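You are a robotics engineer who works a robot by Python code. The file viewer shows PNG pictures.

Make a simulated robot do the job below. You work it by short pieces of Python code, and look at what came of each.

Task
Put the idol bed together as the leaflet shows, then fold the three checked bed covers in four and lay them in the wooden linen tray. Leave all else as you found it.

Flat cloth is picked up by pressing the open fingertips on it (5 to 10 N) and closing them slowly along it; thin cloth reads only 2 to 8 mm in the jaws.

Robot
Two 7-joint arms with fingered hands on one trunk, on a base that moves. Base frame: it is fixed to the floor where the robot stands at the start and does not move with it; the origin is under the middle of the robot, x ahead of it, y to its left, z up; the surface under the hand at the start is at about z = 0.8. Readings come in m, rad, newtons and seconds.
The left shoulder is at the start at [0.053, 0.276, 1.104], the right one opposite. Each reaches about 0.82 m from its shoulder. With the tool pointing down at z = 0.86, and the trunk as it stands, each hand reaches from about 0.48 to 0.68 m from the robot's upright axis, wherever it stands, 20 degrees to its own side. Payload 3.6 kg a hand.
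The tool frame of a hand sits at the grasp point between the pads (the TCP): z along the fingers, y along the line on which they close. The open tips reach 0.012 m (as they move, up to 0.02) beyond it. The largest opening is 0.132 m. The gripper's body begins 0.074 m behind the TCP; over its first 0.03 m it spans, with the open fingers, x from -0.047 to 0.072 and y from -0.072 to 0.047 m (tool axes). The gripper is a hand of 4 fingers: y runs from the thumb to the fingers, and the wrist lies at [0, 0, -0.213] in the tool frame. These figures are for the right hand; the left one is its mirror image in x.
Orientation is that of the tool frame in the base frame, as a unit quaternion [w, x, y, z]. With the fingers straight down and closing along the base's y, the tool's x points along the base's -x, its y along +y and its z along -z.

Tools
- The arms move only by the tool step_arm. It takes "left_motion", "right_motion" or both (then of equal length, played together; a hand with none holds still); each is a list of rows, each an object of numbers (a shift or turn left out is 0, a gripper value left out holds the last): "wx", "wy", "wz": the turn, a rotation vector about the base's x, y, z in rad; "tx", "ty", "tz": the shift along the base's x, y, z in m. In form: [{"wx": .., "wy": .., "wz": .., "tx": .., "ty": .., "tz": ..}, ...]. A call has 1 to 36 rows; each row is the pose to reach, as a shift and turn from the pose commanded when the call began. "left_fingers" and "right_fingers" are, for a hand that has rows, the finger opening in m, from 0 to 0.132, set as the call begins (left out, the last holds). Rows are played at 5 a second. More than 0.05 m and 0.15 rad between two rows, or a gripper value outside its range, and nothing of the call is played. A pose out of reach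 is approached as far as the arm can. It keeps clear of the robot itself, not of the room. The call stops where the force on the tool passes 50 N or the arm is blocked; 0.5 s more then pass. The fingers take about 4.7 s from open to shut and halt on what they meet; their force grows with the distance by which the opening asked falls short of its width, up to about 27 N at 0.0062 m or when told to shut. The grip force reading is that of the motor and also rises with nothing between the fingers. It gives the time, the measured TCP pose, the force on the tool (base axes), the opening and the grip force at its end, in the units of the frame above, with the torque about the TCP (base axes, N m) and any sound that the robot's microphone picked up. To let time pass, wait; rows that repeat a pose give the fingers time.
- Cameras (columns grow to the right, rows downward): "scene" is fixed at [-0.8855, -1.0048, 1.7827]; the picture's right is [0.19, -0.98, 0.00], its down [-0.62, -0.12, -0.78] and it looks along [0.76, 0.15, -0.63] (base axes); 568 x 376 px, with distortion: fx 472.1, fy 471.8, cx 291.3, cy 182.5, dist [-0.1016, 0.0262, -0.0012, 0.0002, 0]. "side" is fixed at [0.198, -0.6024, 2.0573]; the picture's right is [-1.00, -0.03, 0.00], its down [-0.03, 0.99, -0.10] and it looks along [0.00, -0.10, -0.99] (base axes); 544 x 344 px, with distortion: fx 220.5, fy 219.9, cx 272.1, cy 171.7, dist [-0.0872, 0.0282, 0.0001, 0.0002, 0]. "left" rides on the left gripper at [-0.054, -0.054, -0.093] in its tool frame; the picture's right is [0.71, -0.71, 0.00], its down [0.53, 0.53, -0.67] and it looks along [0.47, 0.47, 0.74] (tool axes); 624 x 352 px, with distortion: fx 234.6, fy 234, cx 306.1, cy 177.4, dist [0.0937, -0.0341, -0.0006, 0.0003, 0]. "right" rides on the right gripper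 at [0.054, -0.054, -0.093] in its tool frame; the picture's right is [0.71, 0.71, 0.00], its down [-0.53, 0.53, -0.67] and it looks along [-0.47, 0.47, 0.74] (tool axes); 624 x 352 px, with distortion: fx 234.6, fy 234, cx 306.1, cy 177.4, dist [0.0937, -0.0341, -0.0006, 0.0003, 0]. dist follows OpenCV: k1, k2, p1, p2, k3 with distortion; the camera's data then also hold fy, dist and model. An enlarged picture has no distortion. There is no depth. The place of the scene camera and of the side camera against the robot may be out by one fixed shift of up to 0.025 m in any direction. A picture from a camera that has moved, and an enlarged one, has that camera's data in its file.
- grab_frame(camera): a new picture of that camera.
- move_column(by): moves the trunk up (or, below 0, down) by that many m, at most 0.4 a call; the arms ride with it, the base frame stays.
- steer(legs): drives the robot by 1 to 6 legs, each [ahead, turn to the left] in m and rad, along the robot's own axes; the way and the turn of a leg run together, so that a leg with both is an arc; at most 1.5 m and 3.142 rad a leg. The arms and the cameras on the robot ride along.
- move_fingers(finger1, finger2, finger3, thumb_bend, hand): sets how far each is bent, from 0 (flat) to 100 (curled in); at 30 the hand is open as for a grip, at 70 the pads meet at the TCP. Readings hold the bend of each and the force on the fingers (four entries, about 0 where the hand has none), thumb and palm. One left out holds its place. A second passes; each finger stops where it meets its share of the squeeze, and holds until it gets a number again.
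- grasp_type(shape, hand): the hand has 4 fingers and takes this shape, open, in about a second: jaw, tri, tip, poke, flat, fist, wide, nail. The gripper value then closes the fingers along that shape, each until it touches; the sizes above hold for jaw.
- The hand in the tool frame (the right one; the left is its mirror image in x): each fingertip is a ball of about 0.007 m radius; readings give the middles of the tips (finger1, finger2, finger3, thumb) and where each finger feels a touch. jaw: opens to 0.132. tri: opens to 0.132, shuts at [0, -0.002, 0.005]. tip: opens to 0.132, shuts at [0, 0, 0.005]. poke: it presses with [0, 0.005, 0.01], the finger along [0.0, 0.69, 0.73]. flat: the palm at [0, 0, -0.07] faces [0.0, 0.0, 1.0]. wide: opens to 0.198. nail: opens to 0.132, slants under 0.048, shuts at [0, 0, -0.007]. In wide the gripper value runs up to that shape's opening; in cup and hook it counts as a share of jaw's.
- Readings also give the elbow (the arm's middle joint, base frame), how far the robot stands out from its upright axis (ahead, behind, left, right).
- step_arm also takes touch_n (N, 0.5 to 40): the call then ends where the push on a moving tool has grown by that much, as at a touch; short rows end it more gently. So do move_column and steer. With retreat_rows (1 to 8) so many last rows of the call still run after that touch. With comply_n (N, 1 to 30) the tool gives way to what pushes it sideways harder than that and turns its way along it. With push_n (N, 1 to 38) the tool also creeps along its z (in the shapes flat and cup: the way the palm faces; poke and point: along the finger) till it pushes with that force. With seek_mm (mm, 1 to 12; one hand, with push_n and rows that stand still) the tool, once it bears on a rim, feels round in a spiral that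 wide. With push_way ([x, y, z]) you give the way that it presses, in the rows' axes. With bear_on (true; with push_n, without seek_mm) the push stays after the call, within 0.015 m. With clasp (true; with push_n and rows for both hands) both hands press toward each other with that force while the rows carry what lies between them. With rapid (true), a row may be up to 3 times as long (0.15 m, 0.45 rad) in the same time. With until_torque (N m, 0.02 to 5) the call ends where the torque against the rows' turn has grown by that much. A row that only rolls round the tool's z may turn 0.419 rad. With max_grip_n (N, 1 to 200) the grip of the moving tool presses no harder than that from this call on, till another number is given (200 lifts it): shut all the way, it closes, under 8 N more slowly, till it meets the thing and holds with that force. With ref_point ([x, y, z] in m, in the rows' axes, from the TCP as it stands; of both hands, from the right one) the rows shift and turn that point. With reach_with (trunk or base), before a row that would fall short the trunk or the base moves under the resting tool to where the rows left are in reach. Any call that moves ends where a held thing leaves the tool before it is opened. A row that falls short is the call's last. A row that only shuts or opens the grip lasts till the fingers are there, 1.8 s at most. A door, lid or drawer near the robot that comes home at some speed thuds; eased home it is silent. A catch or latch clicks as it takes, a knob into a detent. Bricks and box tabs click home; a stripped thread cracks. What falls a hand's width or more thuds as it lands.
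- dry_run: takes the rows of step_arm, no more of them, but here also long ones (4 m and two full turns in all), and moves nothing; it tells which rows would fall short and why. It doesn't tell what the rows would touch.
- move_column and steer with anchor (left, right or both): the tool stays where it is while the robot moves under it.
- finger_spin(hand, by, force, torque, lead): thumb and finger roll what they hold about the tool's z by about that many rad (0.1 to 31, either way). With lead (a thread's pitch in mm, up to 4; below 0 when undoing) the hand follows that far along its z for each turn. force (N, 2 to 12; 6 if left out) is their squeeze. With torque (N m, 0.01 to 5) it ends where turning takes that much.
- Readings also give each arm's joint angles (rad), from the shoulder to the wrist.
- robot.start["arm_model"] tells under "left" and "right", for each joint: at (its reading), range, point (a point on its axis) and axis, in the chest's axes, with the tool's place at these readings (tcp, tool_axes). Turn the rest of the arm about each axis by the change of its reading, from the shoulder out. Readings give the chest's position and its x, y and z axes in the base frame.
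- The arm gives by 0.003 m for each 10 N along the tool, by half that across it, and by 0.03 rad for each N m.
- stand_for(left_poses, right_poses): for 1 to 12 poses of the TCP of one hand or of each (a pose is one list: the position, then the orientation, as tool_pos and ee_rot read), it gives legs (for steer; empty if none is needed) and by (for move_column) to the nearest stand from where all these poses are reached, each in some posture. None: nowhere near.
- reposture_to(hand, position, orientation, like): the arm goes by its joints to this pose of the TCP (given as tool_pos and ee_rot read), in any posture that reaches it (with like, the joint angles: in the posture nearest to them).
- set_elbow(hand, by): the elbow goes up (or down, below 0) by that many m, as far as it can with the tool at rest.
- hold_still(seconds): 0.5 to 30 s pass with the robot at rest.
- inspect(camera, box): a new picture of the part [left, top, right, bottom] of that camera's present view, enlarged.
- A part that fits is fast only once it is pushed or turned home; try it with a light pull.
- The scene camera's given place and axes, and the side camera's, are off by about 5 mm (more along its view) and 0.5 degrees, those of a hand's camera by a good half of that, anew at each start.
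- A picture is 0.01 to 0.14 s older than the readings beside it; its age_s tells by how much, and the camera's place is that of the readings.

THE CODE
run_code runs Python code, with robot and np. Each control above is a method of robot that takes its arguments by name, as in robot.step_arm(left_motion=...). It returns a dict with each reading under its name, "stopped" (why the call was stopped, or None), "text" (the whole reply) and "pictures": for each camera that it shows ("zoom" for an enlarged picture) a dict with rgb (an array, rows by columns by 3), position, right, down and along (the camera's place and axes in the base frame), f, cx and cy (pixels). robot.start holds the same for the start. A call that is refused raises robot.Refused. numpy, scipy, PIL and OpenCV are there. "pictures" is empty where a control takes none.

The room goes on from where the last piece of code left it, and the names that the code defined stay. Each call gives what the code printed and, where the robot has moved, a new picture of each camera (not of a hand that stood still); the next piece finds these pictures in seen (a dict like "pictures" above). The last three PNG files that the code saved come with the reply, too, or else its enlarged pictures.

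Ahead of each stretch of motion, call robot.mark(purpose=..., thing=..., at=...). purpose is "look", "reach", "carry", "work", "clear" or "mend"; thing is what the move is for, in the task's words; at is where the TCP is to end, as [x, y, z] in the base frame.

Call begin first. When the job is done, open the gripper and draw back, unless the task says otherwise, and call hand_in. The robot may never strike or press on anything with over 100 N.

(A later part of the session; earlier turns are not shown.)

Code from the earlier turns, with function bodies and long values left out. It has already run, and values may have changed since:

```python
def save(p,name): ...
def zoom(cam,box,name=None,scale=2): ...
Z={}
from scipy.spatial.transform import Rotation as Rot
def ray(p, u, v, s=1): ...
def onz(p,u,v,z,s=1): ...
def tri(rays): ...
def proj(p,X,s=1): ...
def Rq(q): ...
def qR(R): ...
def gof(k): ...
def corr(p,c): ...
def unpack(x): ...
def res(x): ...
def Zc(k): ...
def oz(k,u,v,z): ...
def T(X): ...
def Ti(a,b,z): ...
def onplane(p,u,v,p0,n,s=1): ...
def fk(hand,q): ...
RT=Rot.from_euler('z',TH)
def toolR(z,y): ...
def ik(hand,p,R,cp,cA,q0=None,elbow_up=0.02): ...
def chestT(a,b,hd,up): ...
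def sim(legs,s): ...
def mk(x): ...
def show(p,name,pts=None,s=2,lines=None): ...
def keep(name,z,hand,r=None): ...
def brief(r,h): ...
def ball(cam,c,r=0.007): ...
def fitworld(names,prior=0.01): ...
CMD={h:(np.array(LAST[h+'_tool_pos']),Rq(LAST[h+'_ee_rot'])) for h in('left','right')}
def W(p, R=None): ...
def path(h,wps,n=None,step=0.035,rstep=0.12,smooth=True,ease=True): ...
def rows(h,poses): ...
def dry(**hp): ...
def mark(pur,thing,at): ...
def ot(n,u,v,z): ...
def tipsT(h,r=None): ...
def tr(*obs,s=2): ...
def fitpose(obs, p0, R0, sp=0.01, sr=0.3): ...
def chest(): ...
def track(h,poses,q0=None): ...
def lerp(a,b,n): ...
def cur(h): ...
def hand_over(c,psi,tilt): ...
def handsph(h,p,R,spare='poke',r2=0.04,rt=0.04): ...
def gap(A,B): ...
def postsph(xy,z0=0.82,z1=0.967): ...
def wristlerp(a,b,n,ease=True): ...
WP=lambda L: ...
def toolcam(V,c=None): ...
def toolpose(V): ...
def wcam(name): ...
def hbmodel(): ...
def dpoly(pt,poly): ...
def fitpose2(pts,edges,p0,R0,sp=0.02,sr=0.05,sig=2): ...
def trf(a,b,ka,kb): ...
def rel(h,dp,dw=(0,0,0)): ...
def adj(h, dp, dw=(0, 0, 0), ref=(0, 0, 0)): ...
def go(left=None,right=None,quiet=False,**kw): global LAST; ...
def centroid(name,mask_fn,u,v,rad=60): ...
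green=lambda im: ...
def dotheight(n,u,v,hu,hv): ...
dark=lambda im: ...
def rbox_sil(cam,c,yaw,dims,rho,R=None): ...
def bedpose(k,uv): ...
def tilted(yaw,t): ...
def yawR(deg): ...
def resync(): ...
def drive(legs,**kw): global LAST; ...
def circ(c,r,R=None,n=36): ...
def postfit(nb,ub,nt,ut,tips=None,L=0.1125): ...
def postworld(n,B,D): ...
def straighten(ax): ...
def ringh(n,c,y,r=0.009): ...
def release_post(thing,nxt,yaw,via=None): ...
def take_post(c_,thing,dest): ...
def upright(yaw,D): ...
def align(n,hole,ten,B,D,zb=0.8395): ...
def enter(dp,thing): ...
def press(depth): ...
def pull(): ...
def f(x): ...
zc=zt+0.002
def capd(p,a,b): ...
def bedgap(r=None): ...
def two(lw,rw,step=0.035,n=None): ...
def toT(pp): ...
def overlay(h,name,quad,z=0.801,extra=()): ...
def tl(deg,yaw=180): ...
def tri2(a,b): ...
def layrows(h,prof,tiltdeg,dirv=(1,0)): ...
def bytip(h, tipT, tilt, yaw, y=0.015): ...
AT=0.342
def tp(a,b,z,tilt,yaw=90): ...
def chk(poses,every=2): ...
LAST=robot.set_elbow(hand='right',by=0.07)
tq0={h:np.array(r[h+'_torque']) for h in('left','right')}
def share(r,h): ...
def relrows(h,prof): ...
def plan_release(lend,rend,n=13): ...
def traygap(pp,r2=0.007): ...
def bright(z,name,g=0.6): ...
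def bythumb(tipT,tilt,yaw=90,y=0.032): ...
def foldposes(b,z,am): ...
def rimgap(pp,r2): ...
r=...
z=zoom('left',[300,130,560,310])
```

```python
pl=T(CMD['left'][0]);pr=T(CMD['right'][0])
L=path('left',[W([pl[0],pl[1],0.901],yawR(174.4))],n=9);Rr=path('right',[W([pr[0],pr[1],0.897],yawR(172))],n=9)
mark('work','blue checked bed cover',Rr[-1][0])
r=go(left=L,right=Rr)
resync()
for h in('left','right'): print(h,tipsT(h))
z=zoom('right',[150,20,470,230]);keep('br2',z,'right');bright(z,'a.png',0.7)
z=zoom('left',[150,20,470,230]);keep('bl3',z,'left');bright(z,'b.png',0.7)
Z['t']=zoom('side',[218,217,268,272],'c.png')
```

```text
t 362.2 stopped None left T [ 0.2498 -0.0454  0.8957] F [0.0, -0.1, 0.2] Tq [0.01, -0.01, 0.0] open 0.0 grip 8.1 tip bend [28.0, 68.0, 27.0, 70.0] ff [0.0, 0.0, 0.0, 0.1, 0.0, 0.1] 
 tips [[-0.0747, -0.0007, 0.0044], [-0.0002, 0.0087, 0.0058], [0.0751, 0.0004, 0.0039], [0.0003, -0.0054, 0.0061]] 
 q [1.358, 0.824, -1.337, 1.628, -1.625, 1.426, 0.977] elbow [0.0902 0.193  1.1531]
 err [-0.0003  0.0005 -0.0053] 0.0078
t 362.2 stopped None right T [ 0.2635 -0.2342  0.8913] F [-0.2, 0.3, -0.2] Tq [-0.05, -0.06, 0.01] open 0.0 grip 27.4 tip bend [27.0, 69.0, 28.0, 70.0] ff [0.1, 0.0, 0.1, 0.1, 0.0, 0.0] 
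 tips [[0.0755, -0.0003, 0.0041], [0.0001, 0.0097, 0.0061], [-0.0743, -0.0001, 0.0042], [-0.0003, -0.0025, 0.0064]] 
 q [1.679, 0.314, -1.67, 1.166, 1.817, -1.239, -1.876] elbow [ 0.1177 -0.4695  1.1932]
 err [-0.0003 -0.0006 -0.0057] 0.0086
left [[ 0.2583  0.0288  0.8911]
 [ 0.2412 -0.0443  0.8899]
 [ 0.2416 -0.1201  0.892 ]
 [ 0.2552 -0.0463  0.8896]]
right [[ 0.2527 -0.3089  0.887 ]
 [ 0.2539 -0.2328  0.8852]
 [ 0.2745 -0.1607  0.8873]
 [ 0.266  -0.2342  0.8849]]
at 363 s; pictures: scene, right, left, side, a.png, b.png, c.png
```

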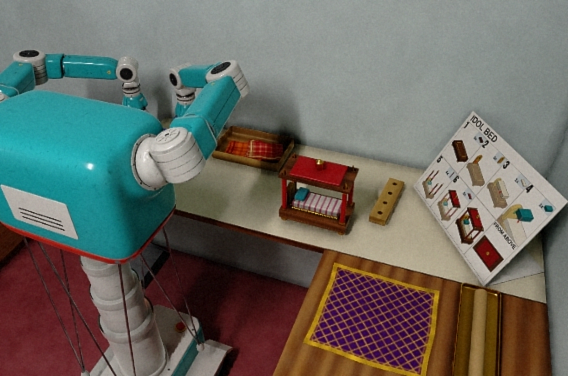

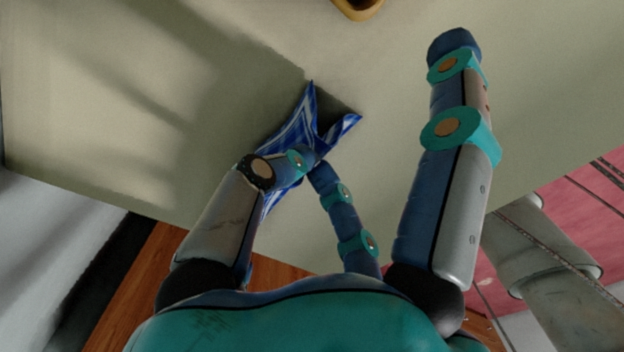

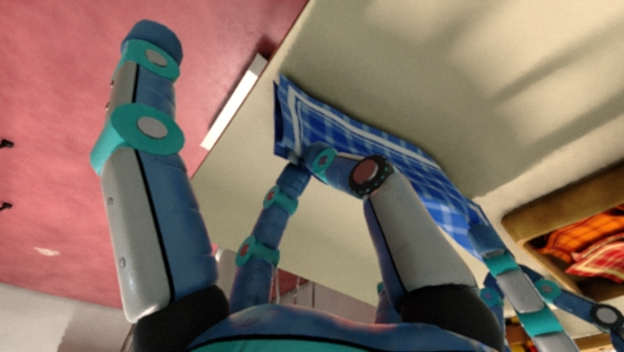

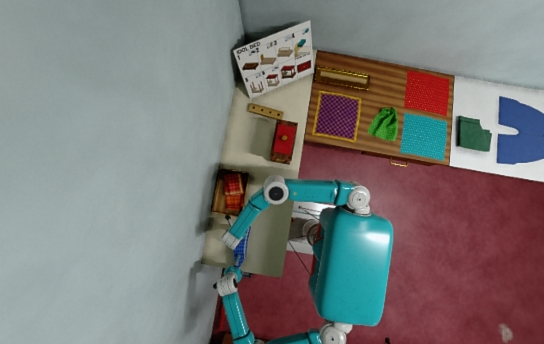

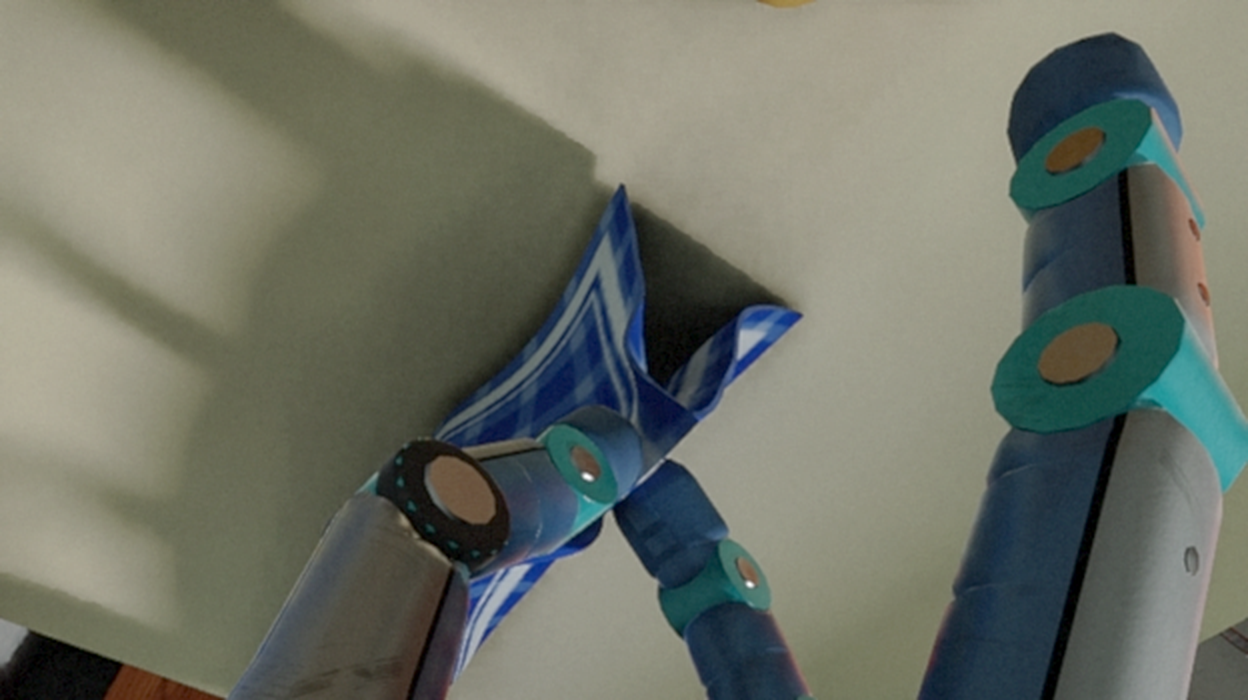

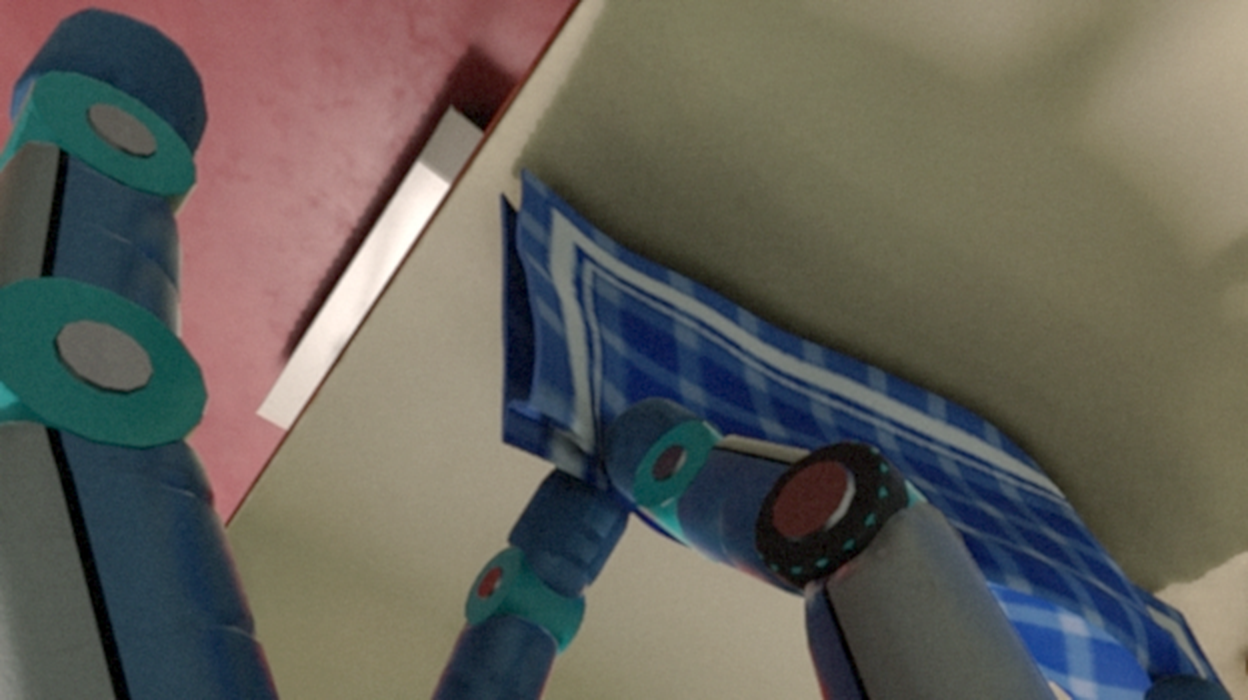

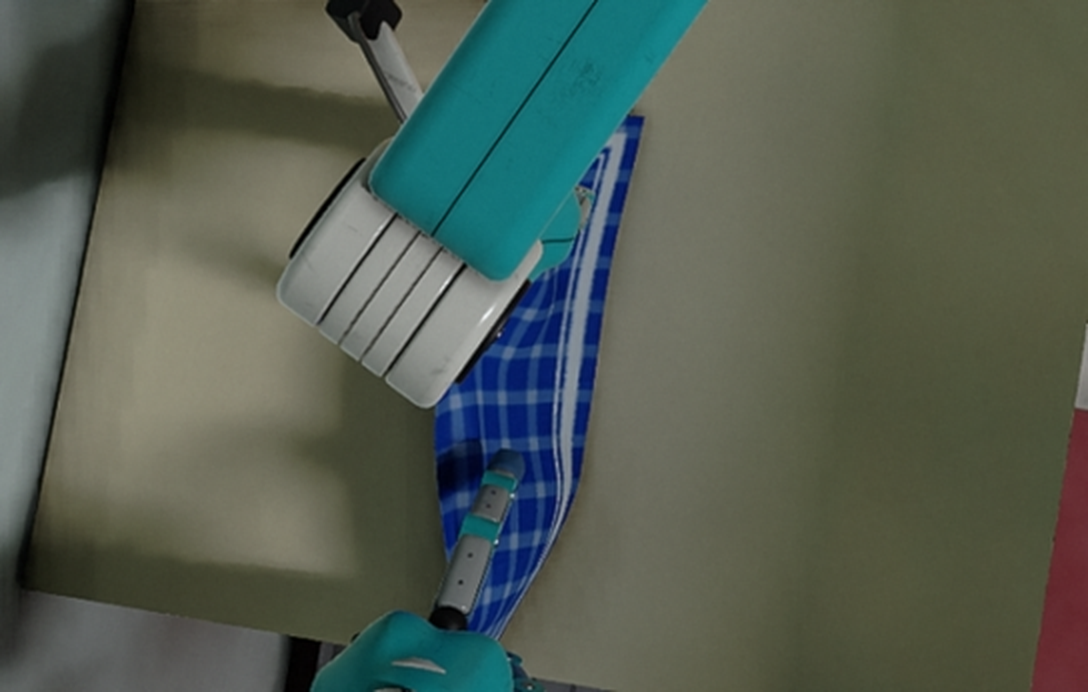

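```python
L=[adj('left',[-0.002*u,0,0.016*u]) for u in(0.35,0.75,1,1)];Rr=[adj('right',[-0.004*u,0,0.017*u]) for u in(0.35,0.75,1,1)]
r=go(left=L,right=Rr)
z=zoom('right',[150,20,470,230]);keep('br3',z,'right');bright(z,'a.png',0.7)
z=zoom('left',[200,20,560,260]);keep('bl4',z,'left');bright(z,'b.png',0.7)
Z['t']=zoom('side',[218,217,268,272],'c.png')
```

```text
t 363.8 stopped None left T [ 0.2481 -0.0452  0.9116] F [-0.3, 0.2, 0.3] Tq [-0.03, -0.06, -0.01] open 0.0 grip 8.0 tip bend [28.0, 68.0, 27.0, 70.0] ff [0.1, 0.1, 0.0, 0.1, 0.1, 0.0] 
 tips [[-0.0747, -0.0007, 0.0044], [-0.0002, 0.0087, 0.0058], [0.0751, 0.0004, 0.0039], [0.0003, -0.0054, 0.0061]] 
 q [1.381, 0.84, -1.323, 1.648, -1.604, 1.45, 0.986] elbow [0.0891 0.1957 1.161 ]
 err [ 0.0002  0.0003 -0.0001] 0.0
t 363.8 stopped None right T [ 0.2598 -0.2343  0.9084] F [-0.2, 0.1, 0.0] Tq [-0.03, -0.06, -0.01] open 0.0 grip 27.0 tip bend [27.0, 69.0, 28.0, 70.0] ff [0.0, 0.0, 0.0, 0.1, 0.0, 0.0] 
 tips [[0.0755, -0.0003, 0.0041], [0.0003, 0.0089, 0.0045], [-0.0743, -0.0001, 0.0042], [-0.0003, -0.0025, 0.0064]] 
 q [1.703, 0.339, -1.651, 1.203, 1.826, -1.262, -1.859] elbow [ 0.1173 -0.4747  1.203 ]
 err [ 0.0003 -0.0001  0.0001] 0.0
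at 365 s; pictures: scene, right, left, side, a.png, b.png, c.png
```

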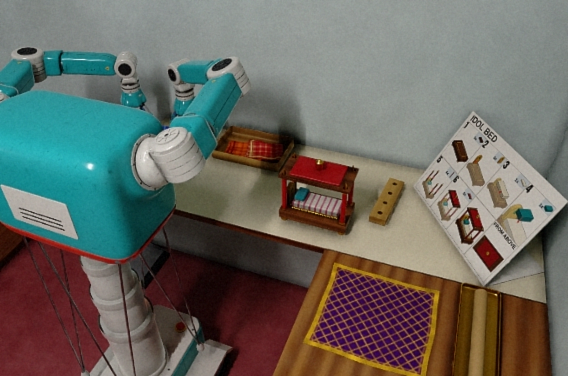

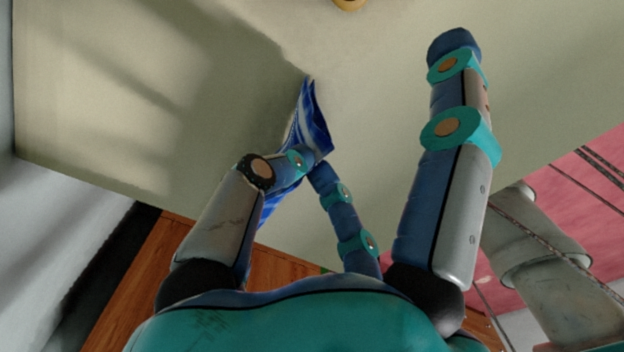

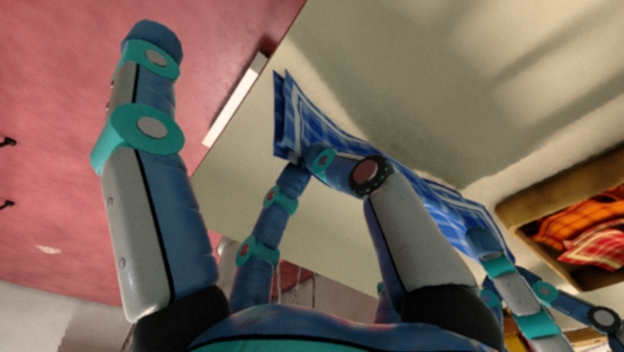

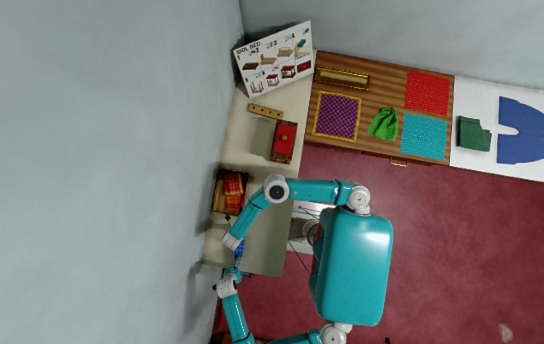

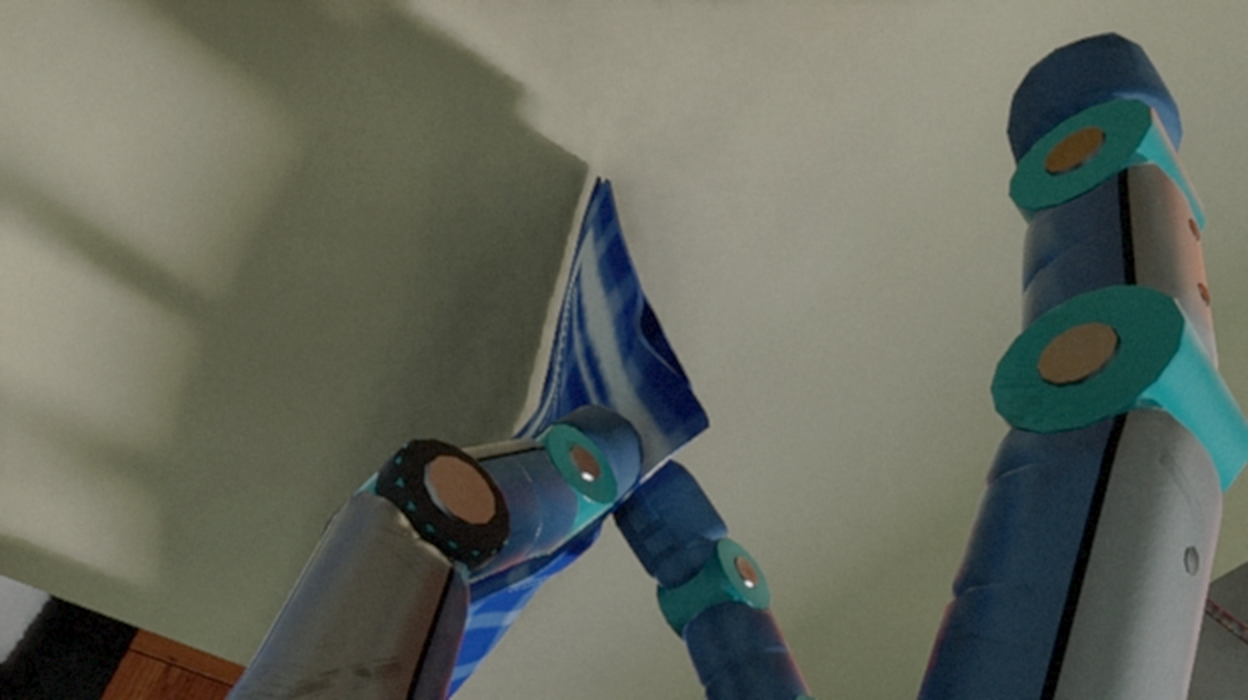

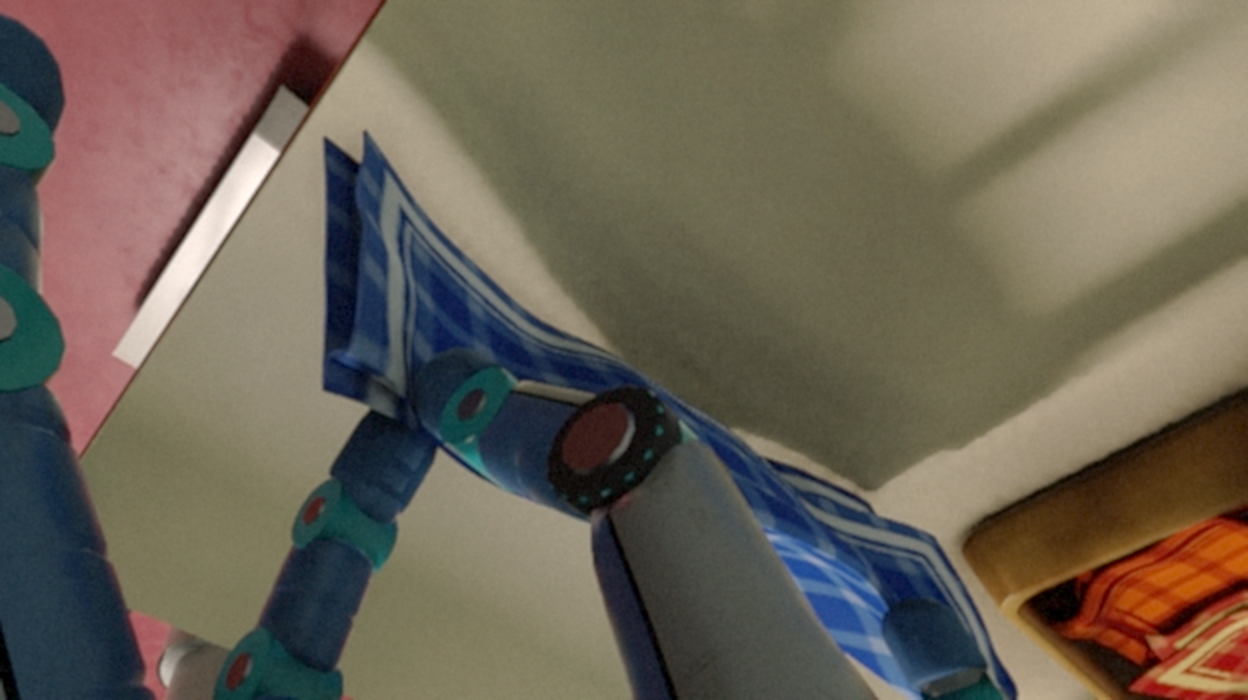

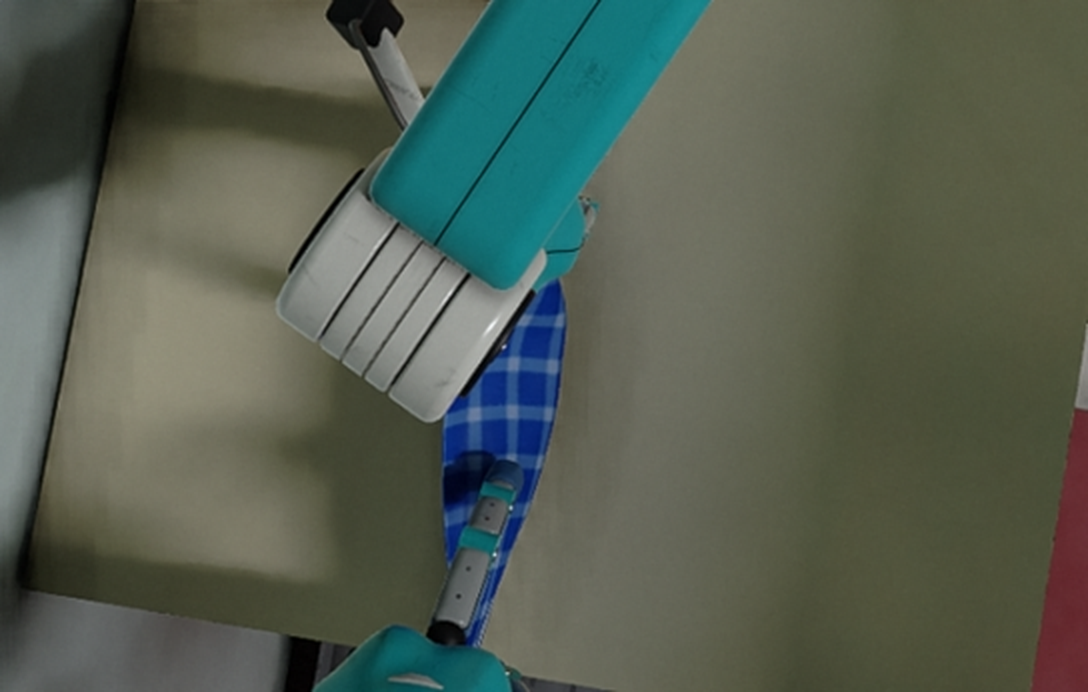

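```python
prof3=[(0.005,-0.002),(0.016,-0.007),(0.030,-0.013),(0.045,-0.021),(0.060,-0.031),(0.074,-0.043),(0.087,-0.056),(0.098,-0.068),(0.106,-0.077),(0.110,-0.081)]
dv=(-np.cos(np.radians(3.5)),-np.sin(np.radians(3.5)))
L=layrows('left',prof3,32,dv);Rr=layrows('right',prof3,32,dv)
print([round(gap(handsph('left',*toT(l),'tip',0.007,0.007),handsph('right',*toT(x),'tip',0.007,0.007)),3) for l,x in zip(L,Rr)])
print(toT(L[-1])[0],toT(L[-1])[1].apply([0,0,1]),toT(Rr[-1])[0],toT(Rr[-1])[1].apply([0,0,1]))
d=robot.dry_run(left_motion=rows('left',L),right_motion=rows('right',Rr));print(d['text'][:300])
print([np.round(x[0],2) for x in track('left',[toT(x) for x in L])][-1])
if 'every row' in d['text']:
    mark('work','blue checked bed cover',Rr[-1][0])
    r=go(left=L,right=Rr)
    Z['t']=zoom('side',[222,217,282,277],'c.png')
    z=zoom('right',[60,0,460,260]);keep('br4',z,'right');bright(z,'a.png',0.7)
    z=zoom('left',[180,0,600,260]);keep('bl5',z,'left');bright(z,'b.png',0.7)
```

```text
[np.float64(0.017), np.float64(0.017), np.float64(0.016), np.float64(0.016), np.float64(0.015), np.float64(0.015), np.float64(0.014), np.float64(0.013), np.float64(0.013), np.float64(0.012)]
[ 0.138  -0.0521  0.8307] [ 0.5246 -0.0582 -0.8493] [ 0.1497 -0.2409  0.8273] [ 0.5218 -0.075  -0.8497]
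every row is in reach
left fingertips at the last pose, as now bent (base frame): [[0.291, -0.143, 0.827], [0.267, -0.214, 0.821], [0.255, -0.289, 0.827], [0.278, -0.217, 0.828]]
right fingertips at the last pose, as now bent (base frame): [[0.237, -0.478, 0.824], [0.252, -0.403, 0.818], [0.279, -0.
[ 1.05  0.91 -1.52  2.36 -2.68  1.44  1.7 ]
t 367.2 stopped None left T [ 0.1372 -0.0519  0.8302] F [0.2, 0.4, 0.3] Tq [-0.05, 0.04, -0.03] open 0.0 grip 7.6 tip bend [28.0, 68.0, 27.0, 70.0] ff [0.1, 0.0, 0.0, 0.1, 0.0, 0.0] 
 tips [[-0.0747, -0.0007, 0.0044], [-0.0001, 0.0076, 0.0064], [0.0751, 0.0004, 0.0039], [0.0003, -0.0054, 0.0061]] 
 q [1.082, 0.911, -1.552, 2.367, -2.676, 1.442, 1.738] elbow [0.0474 0.2394 1.0831]
 err [-0.0008  0.0002 -0.0005] 0.0089
t 367.2 stopped None right T [ 0.1488 -0.241   0.8277] F [-1.5, -0.9, 0.5] Tq [0.12, -0.18, 0.09] open 0.0 grip 26.7 tip bend [27.0, 69.0, 28.0, 70.0] ff [0.1, 0.0, 0.0, 0.1, 0.0, 0.1] 
 tips [[0.0755, -0.0003, 0.0041], [-0.001, 0.0084, 0.0045], [-0.0743, -0.0001, 0.0042], [-0.0003, -0.0025, 0.0064]] 
 q [1.791, 0.187, -1.974, 1.904, 0.995, -1.229, -0.691] elbow [ 0.1095 -0.4264  1.2049]
 err [-0.0009 -0.0001  0.0004] 0.0047
at 367 s; pictures: scene, right, left, side, c.png, a.png, b.png
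```

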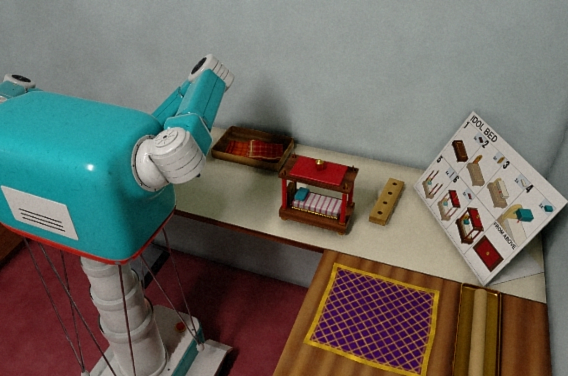

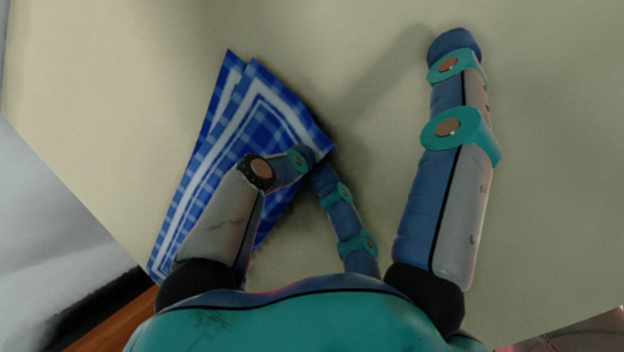

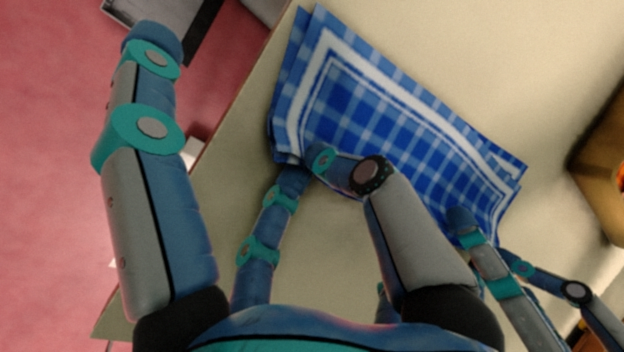

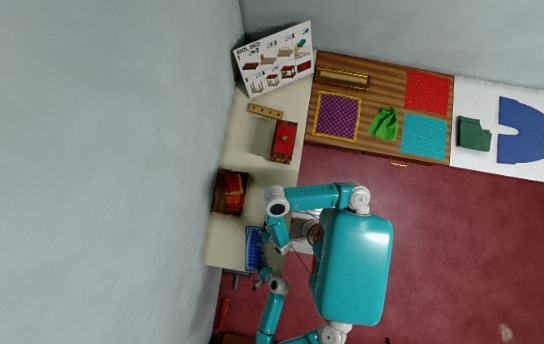

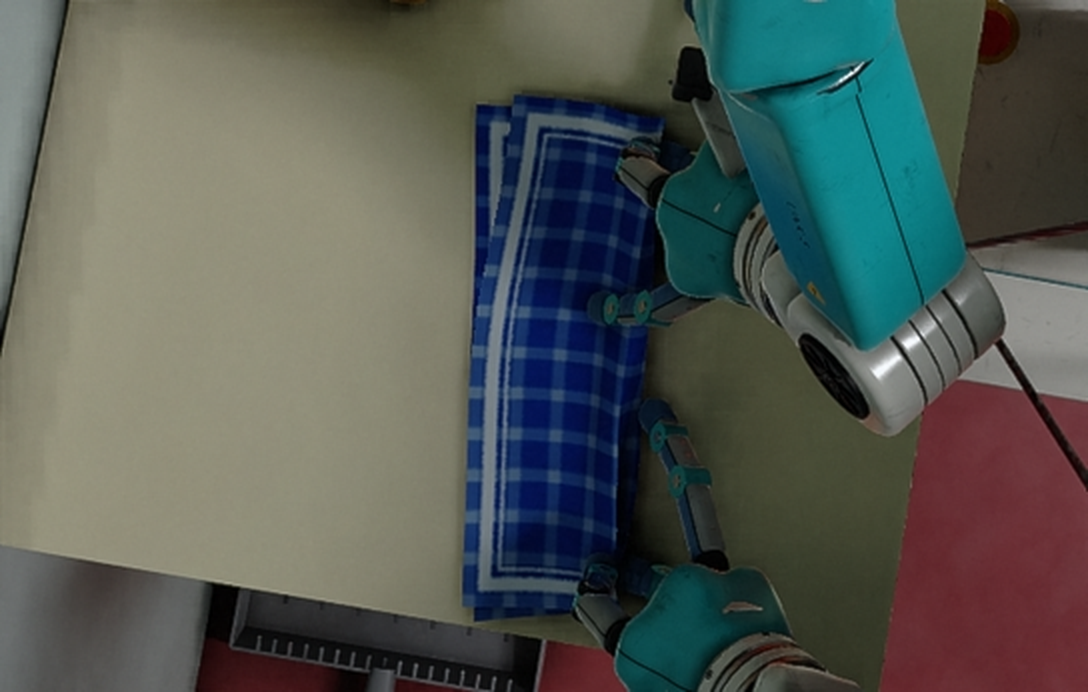

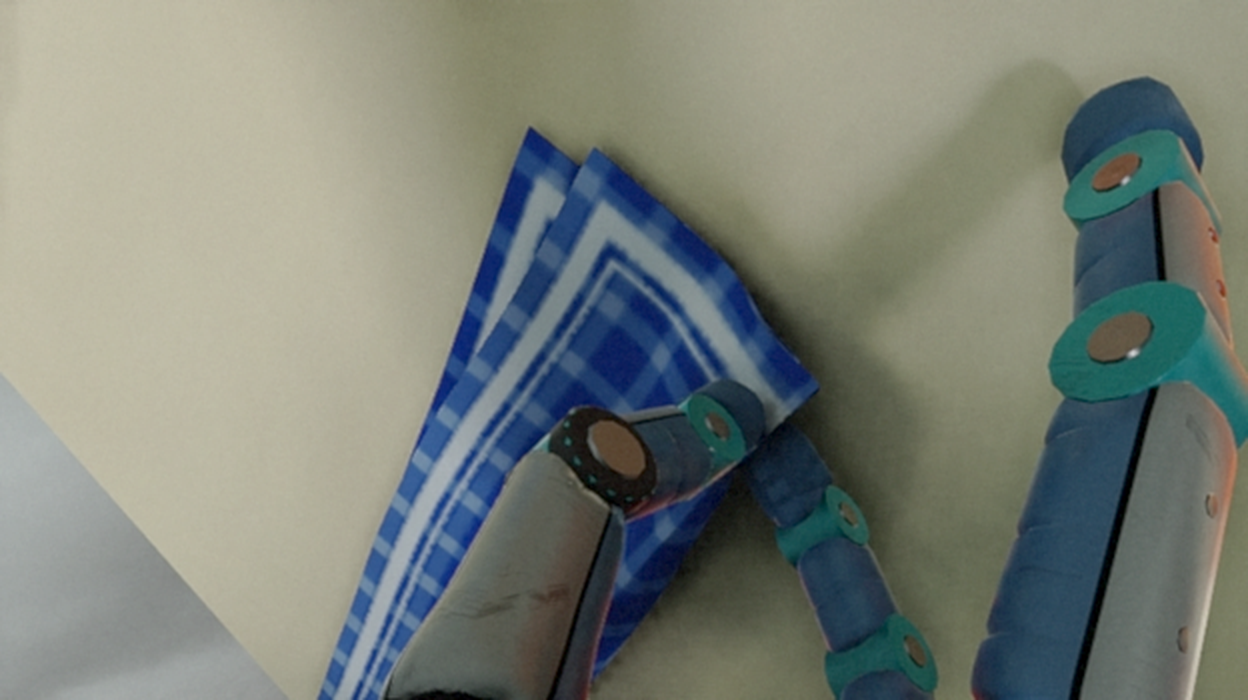

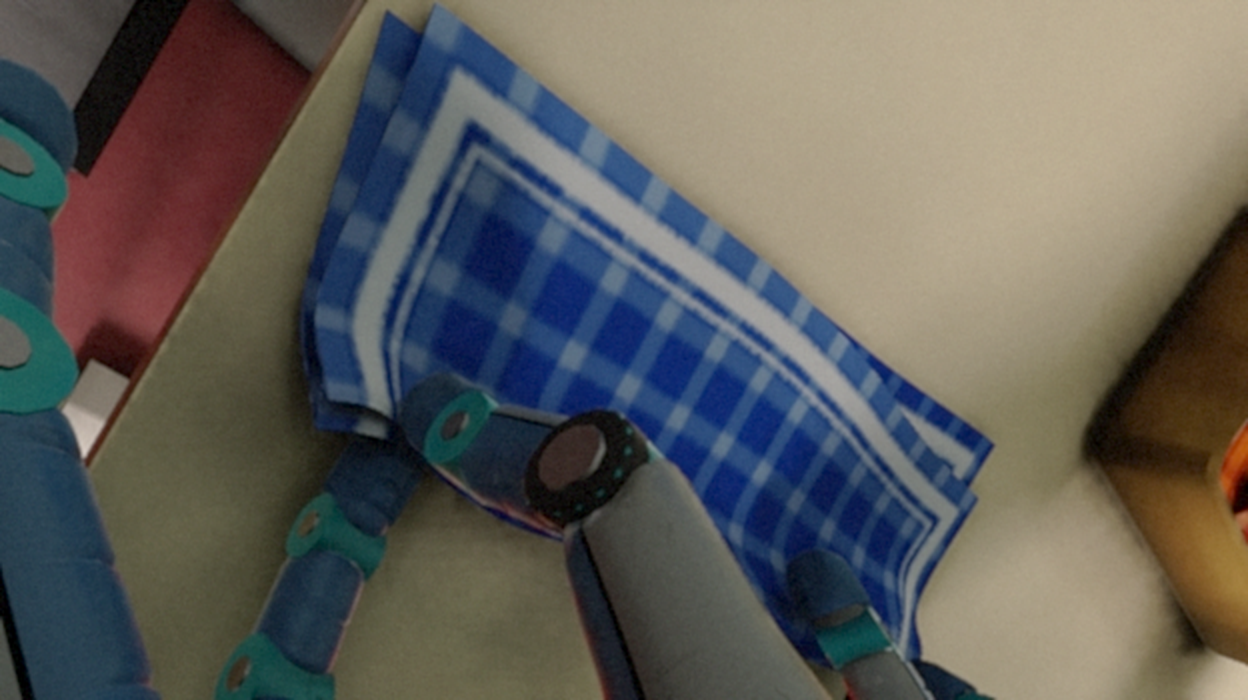

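```python
def relrows(h,prof,dirv):
    p,R=CMD[h];d=RT.apply([dirv[0],dirv[1],0]);out=[]
    ax=R.apply([1,0,0]);ax[2]=0;ax/=np.linalg.norm(ax)
    if np.dot(np.cross(ax,[0,0,1]),d)<0: ax=-ax
    for s,dz,t in prof: out.append((p+d*s+[0,0,dz],Rot.from_rotvec(ax*np.radians(-t))*R))
    return out
for nm,u,v in[('RB',476,105),('RT',514,95),('LT',463,606),('LB',474,620),('mid',470,380)]: print(nm,np.round(T(oz('t',u,v,zc+0.002)),4))
relp=[(0,0,0),(0.002,0,0),(0.010,0.001,3),(0.022,0.005,7),(0.034,0.014,12),(0.042,0.032,18),(0.044,0.055,24)]
L=relrows('left',relp,dv);Rr=relrows('right',relp,dv)
sv=dict(CMD);CMD['left']=L[-1];CMD['right']=Rr[-1]
n=13
L2=path('left',[W([0.15,0.075,0.94],yawR(170))],n=n-2,ease=True);L2+=[L2[-1]]*2
R2=path('right',[W([0.176,-0.137,0.885],yawR(93))],n=n)
CMD.update(sv);L+=L2;Rr+=R2
print([round(float(gap(handsph('left',*toT(l),'tip',0.017,0.017),handsph('right',*toT(x),'tip',0.017,0.017))),3) for l,x in zip(L,Rr)])
print([round(float(np.degrees(np.arccos(-toT(x)[1].apply([0,0,1])[2]))),1) for x in Rr])
d=robot.dry_run(left_motion=rows('left',L),right_motion=rows('right',Rr));print(d['text'][:300]);chk(Rr,6)
print([np.round(x[0],2) for x in track('left',[toT(x) for x in L])][2:7])
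```

```text
RB [ 0.2444 -0.2475  0.7987]
RT [ 0.2264 -0.2555  0.7987]
LT [ 0.2082 -0.0092  0.7987]
LB [ 0.2017 -0.0036  0.7987]
mid [ 0.2238 -0.1156  0.7987]
[0.012, 0.012, 0.013, 0.014, 0.014, 0.015, 0.017, 0.025, 0.035, 0.045, 0.056, 0.066, 0.067, 0.068, 0.069, 0.071, 0.074, 0.077, 0.073, 0.07]
code213:16: RuntimeWarning: invalid value encountered in arccos
  print([round(float(np.degrees(np.arccos(-toT(x)[1].apply([0,0,1])[2]))),1) for x in Rr])
[31.8, 31.8, 28.8, 24.8, 19.8, 13.8, 7.8, 7.4, 6.9, 6.4, 5.8, 5.2, 4.5, 3.8, 3.1, 2.4, 1.7, 1.1, 0.6, nan]
every row is in reach
left fingertips at the last pose, as now bent (base frame): [[0.324, -0.02, 0.936], [0.293, -0.089, 0.934], [0.278, -0.162, 0.936], [0.305, -0.093, 0.934]]
right fingertips at the last pose, as now bent (base frame): [[0.221, -0.299, 0.881], [0.298, -0.297, 0.88], [0.372, -0.31
[ 0.15  -0.241  0.827] 0.0 [ 0.11 -0.43  1.2 ] bed 0.24 wall 0.287 low 0.81
[ 0.106 -0.244  0.882] 0.0 [ 0.11 -0.49  1.24] bed 0.229 wall 0.298 low 0.867
[ 0.138 -0.195  0.884] 0.0 [ 0.11 -0.45  1.22] bed 0.234 wall 0.246 low 0.869
[ 0.171 -0.144  0.885] 0.0 [ 0.1  -0.41  1.2 ] bed 0.248 wall 0.184 low 0.871
[ 0.176 -0.137  0.885] 0.0 [ 0.1  -0.4   1.19] bed 0.251 wall 0.178 low 0.871
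[array([ 1.09,  0.91, -1.54,  2.37, -2.6 ,  1.44,  1.72]), array([ 1.12,  0.92, -1.52,  2.39, -2.5 ,  1.44,  1.71]), array([ 1.15,  0.92, -1.49,  2.4 , -2.35,  1.44,  1.69]), array([ 1.2 ,  0.94, -1.43,  2.39, -2.15,  1.44,  1.65]), array([ 1.26,  0.96, -1.37,  2.35, -1.94,  1.45,  1.58])]
at 367 s; pictures: scene, side
```

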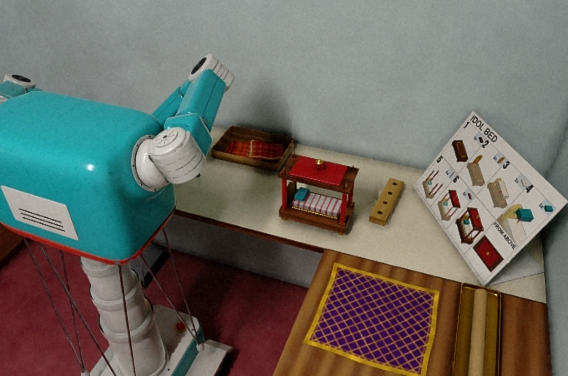

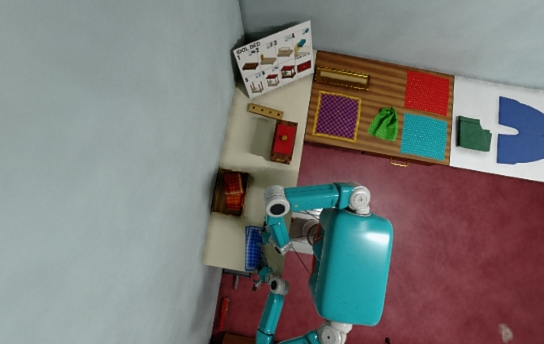

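```python
mark('clear','blue checked bed cover',Rr[-1][0])
r=go(left=L,right=Rr,left_fingers=0.02,right_fingers=0.02)
Z['t']=zoom('side',[222,217,282,277],'a.png')
keep('br5',zoom('right',[0,0,624,352],'b.png'),'right')
keep('bl6',zoom('left',[200,60,624,300],'c.png'),'left')
```

```text
t 372.3 stopped None left T [0.1497 0.0752 0.9395] F [0.0, 0.0, 0.5] Tq [-0.01, -0.01, 0.01] open 0.0202 grip 0.1 tip bend [4.0, 64.0, 10.0, 64.0] ff [0.0, 0.0, 0.1, 0.1, 0.0, 0.0] 
 tips [[-0.0973, -0.0001, -0.0107], [-0.0002, 0.0171, 0.0047], [0.0913, -0.0004, -0.0053], [-0.0008, -0.0159, 0.0051]] 
 q [1.271, 1.353, -1.26, 2.142, -1.55, 1.408, 0.897] elbow [-0.0143  0.3116  1.1979]
 err [-0.0003  0.0002 -0.0005] 0.0067
t 372.3 stopped None right T [ 0.1757 -0.1372  0.8843] F [0.0, -0.1, 0.1] Tq [0.01, -0.01, 0.01] open 0.0205 grip 0.0 tip bend [6.0, 64.0, 6.0, 63.0] ff [0.0, 0.1, 0.0, 0.0, 0.0, 0.0] 
 tips [[0.0961, 0.0004, -0.0103], [0.0001, 0.0165, 0.0057], [-0.0954, -0.0005, -0.0084], [-0.0001, -0.0172, 0.0052]] 
 q [1.773, 0.098, -1.688, 1.225, 1.84, -1.197, -0.23] elbow [ 0.1013 -0.3984  1.1991]
 err [-0.0003 -0.0002 -0.0007] 0.0078
at 372 s; pictures: scene, right, left, side, a.png, b.png, c.png
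```

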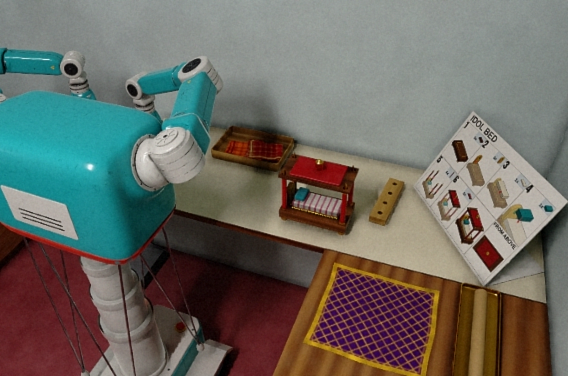

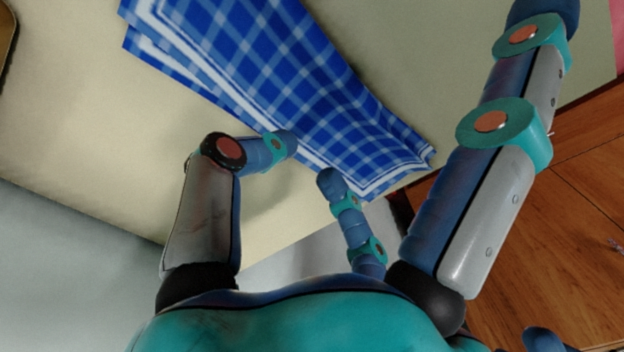

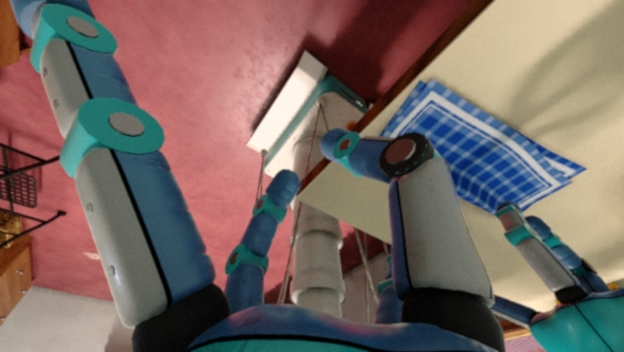

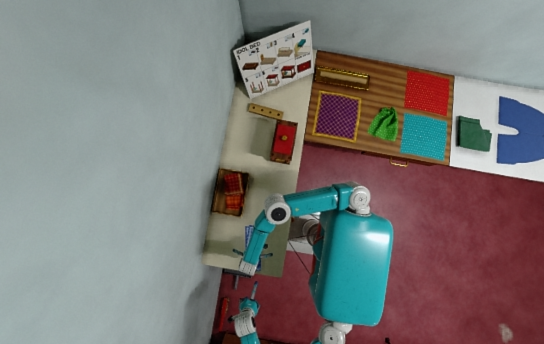

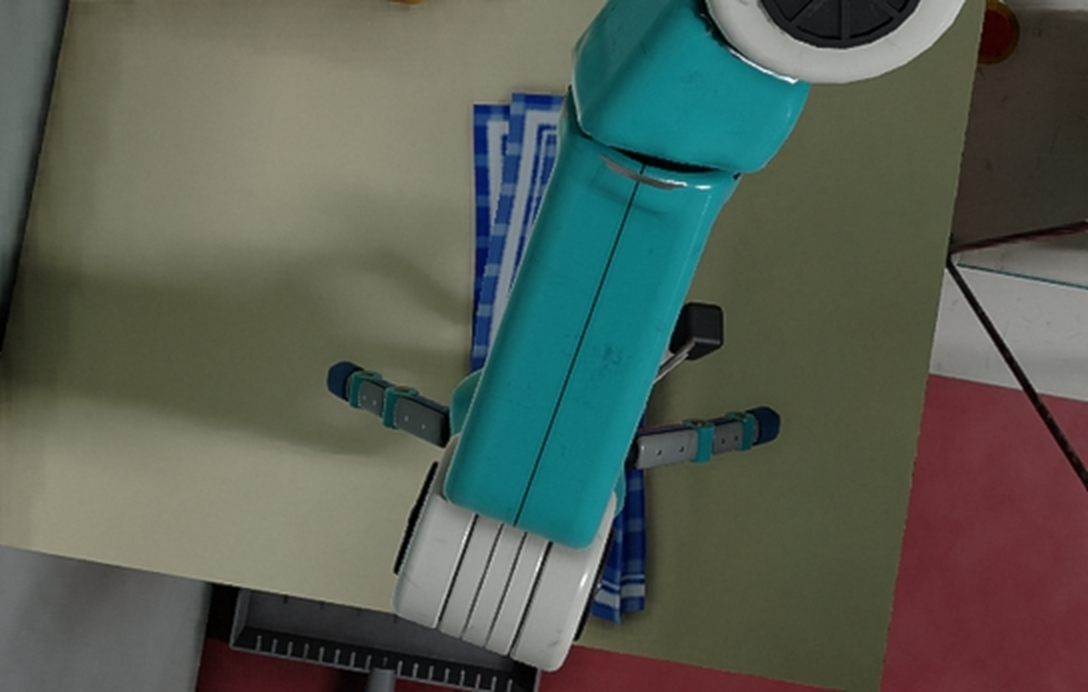

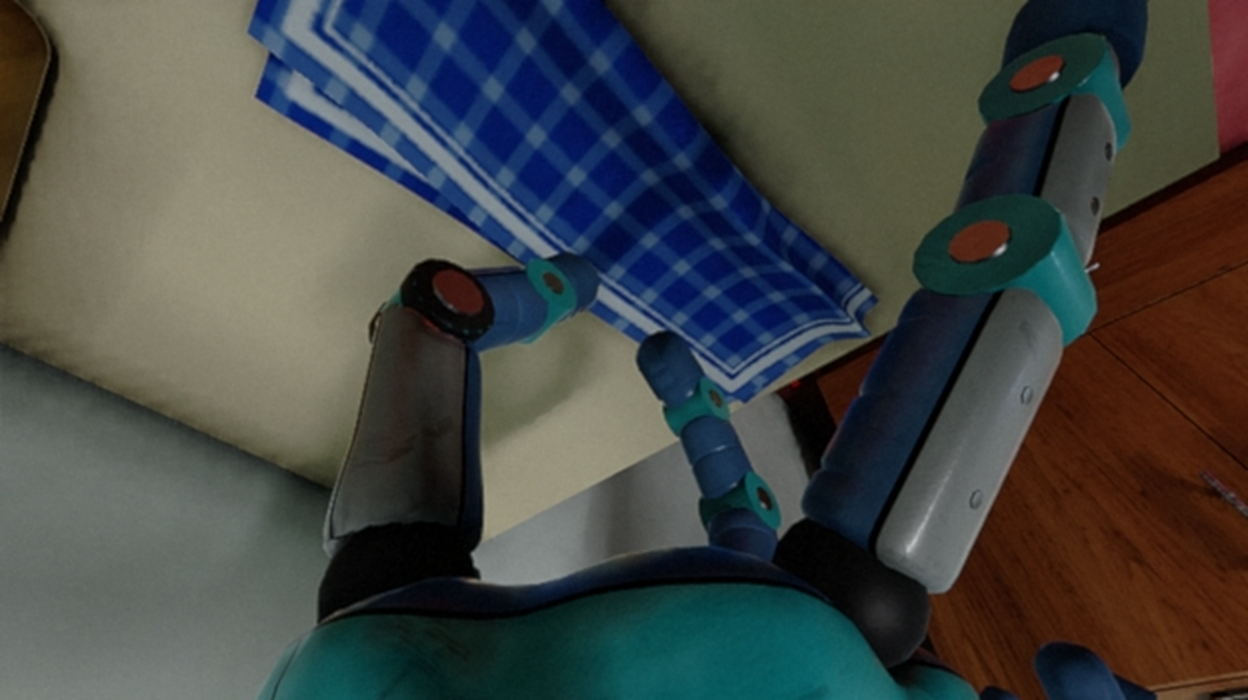

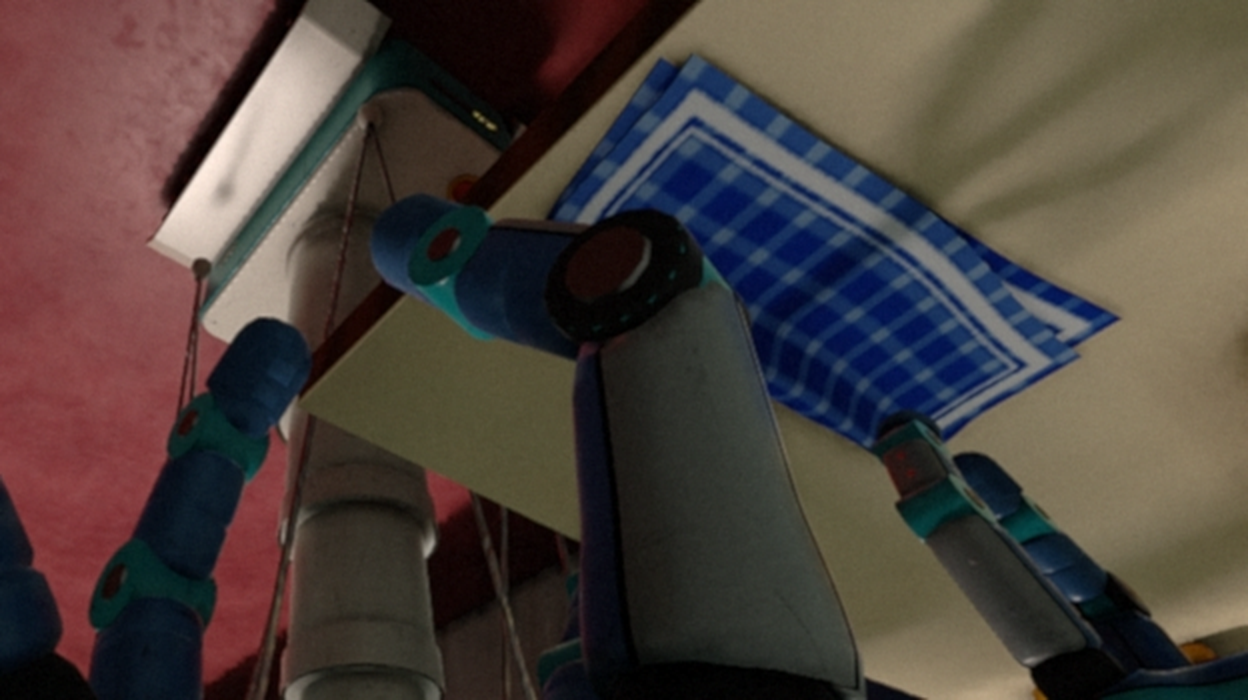

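```python
P={}
for nm,u,v,z in[('RB',255,96,0.80),('RT',249,32,0.802),('LB',745,402,0.80),('Lf',868,335,0.81),('Lf2',877,302,0.803),('fold1',607,5,0.81),('fold2',690,115,0.81),('fold3',775,205,0.806),('far1',400,185,0.80),('far2',520,260,0.802),('far3',620,330,0.802)]:
    P[nm]=ot('br5',u,v,z);print(nm,np.round(P[nm],4))
for nm,u,v in[('RB',473,104),('RT',512,93),('Redge',560,96),('Lf',620,622),('Lf2',645,608),('fold',648,420)]: print(nm,np.round(T(oz('t',u,v,zc+0.004)),4))
layb=[tp(AT-0.004,b,z,t) for b,z,t in [(-0.455,0.975,-10),(-0.44,0.962,-12),(-0.42,0.948,-15),(-0.398,0.932,-18),(-0.378,0.914,-21),(-0.361,0.895,-24),(-0.348,0.876,-27),(-0.340,0.860,-29),(-0.337,0.853,-30),(-0.315,0.86,-22),(-0.30,0.89,-12)]]
d=robot.dry_run(right_motion=rows('right',[W([0.176,-0.137,0.95],yawR(93)),tp(0.27,-0.36,0.98,0)]+layb));print(d['text'])
```

```text
RB [ 0.2431 -0.2458  0.8   ]
RT [ 0.2245 -0.2539  0.802 ]
LB [ 0.2021 -0.0045  0.8   ]
Lf [ 0.1322 -0.0164  0.81  ]
Lf2 [ 0.1217 -0.0249  0.803 ]
fold1 [ 0.1373 -0.1856  0.81  ]
fold2 [ 0.137 -0.146  0.81 ]
fold3 [ 0.1323 -0.0977  0.806 ]
far1 [ 0.2341 -0.1965  0.8   ]
far2 [ 0.2242 -0.1453  0.802 ]
far3 [ 0.2181 -0.0891  0.802 ]
RB [ 0.2458 -0.2481  0.8007]
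RT [ 0.2274 -0.2566  0.8007]
Redge [ 0.2035 -0.259   0.8007]
Lf [ 0.1309 -0.015   0.8007]
Lf2 [ 0.1199 -0.0235  0.8007]
fold [ 0.1335 -0.1116  0.8007]
right hand would fall short: row 10, 11, 12 (row 10: the arm is stretched; short by 0.007 m and 0.017 rad; another posture of the arm reaches the last pose; with reach_with the robot looks for a place from which the rows are in reach)
right fingertips at the last pose, as now bent (base frame): [[0.34, -0.474, 0.9], [0.437, -0.473, 0.882], [0.53, -0.5, 0.899], [0.432, -0.506, 0.889]]
at 372 s; pictures: scene, side
```

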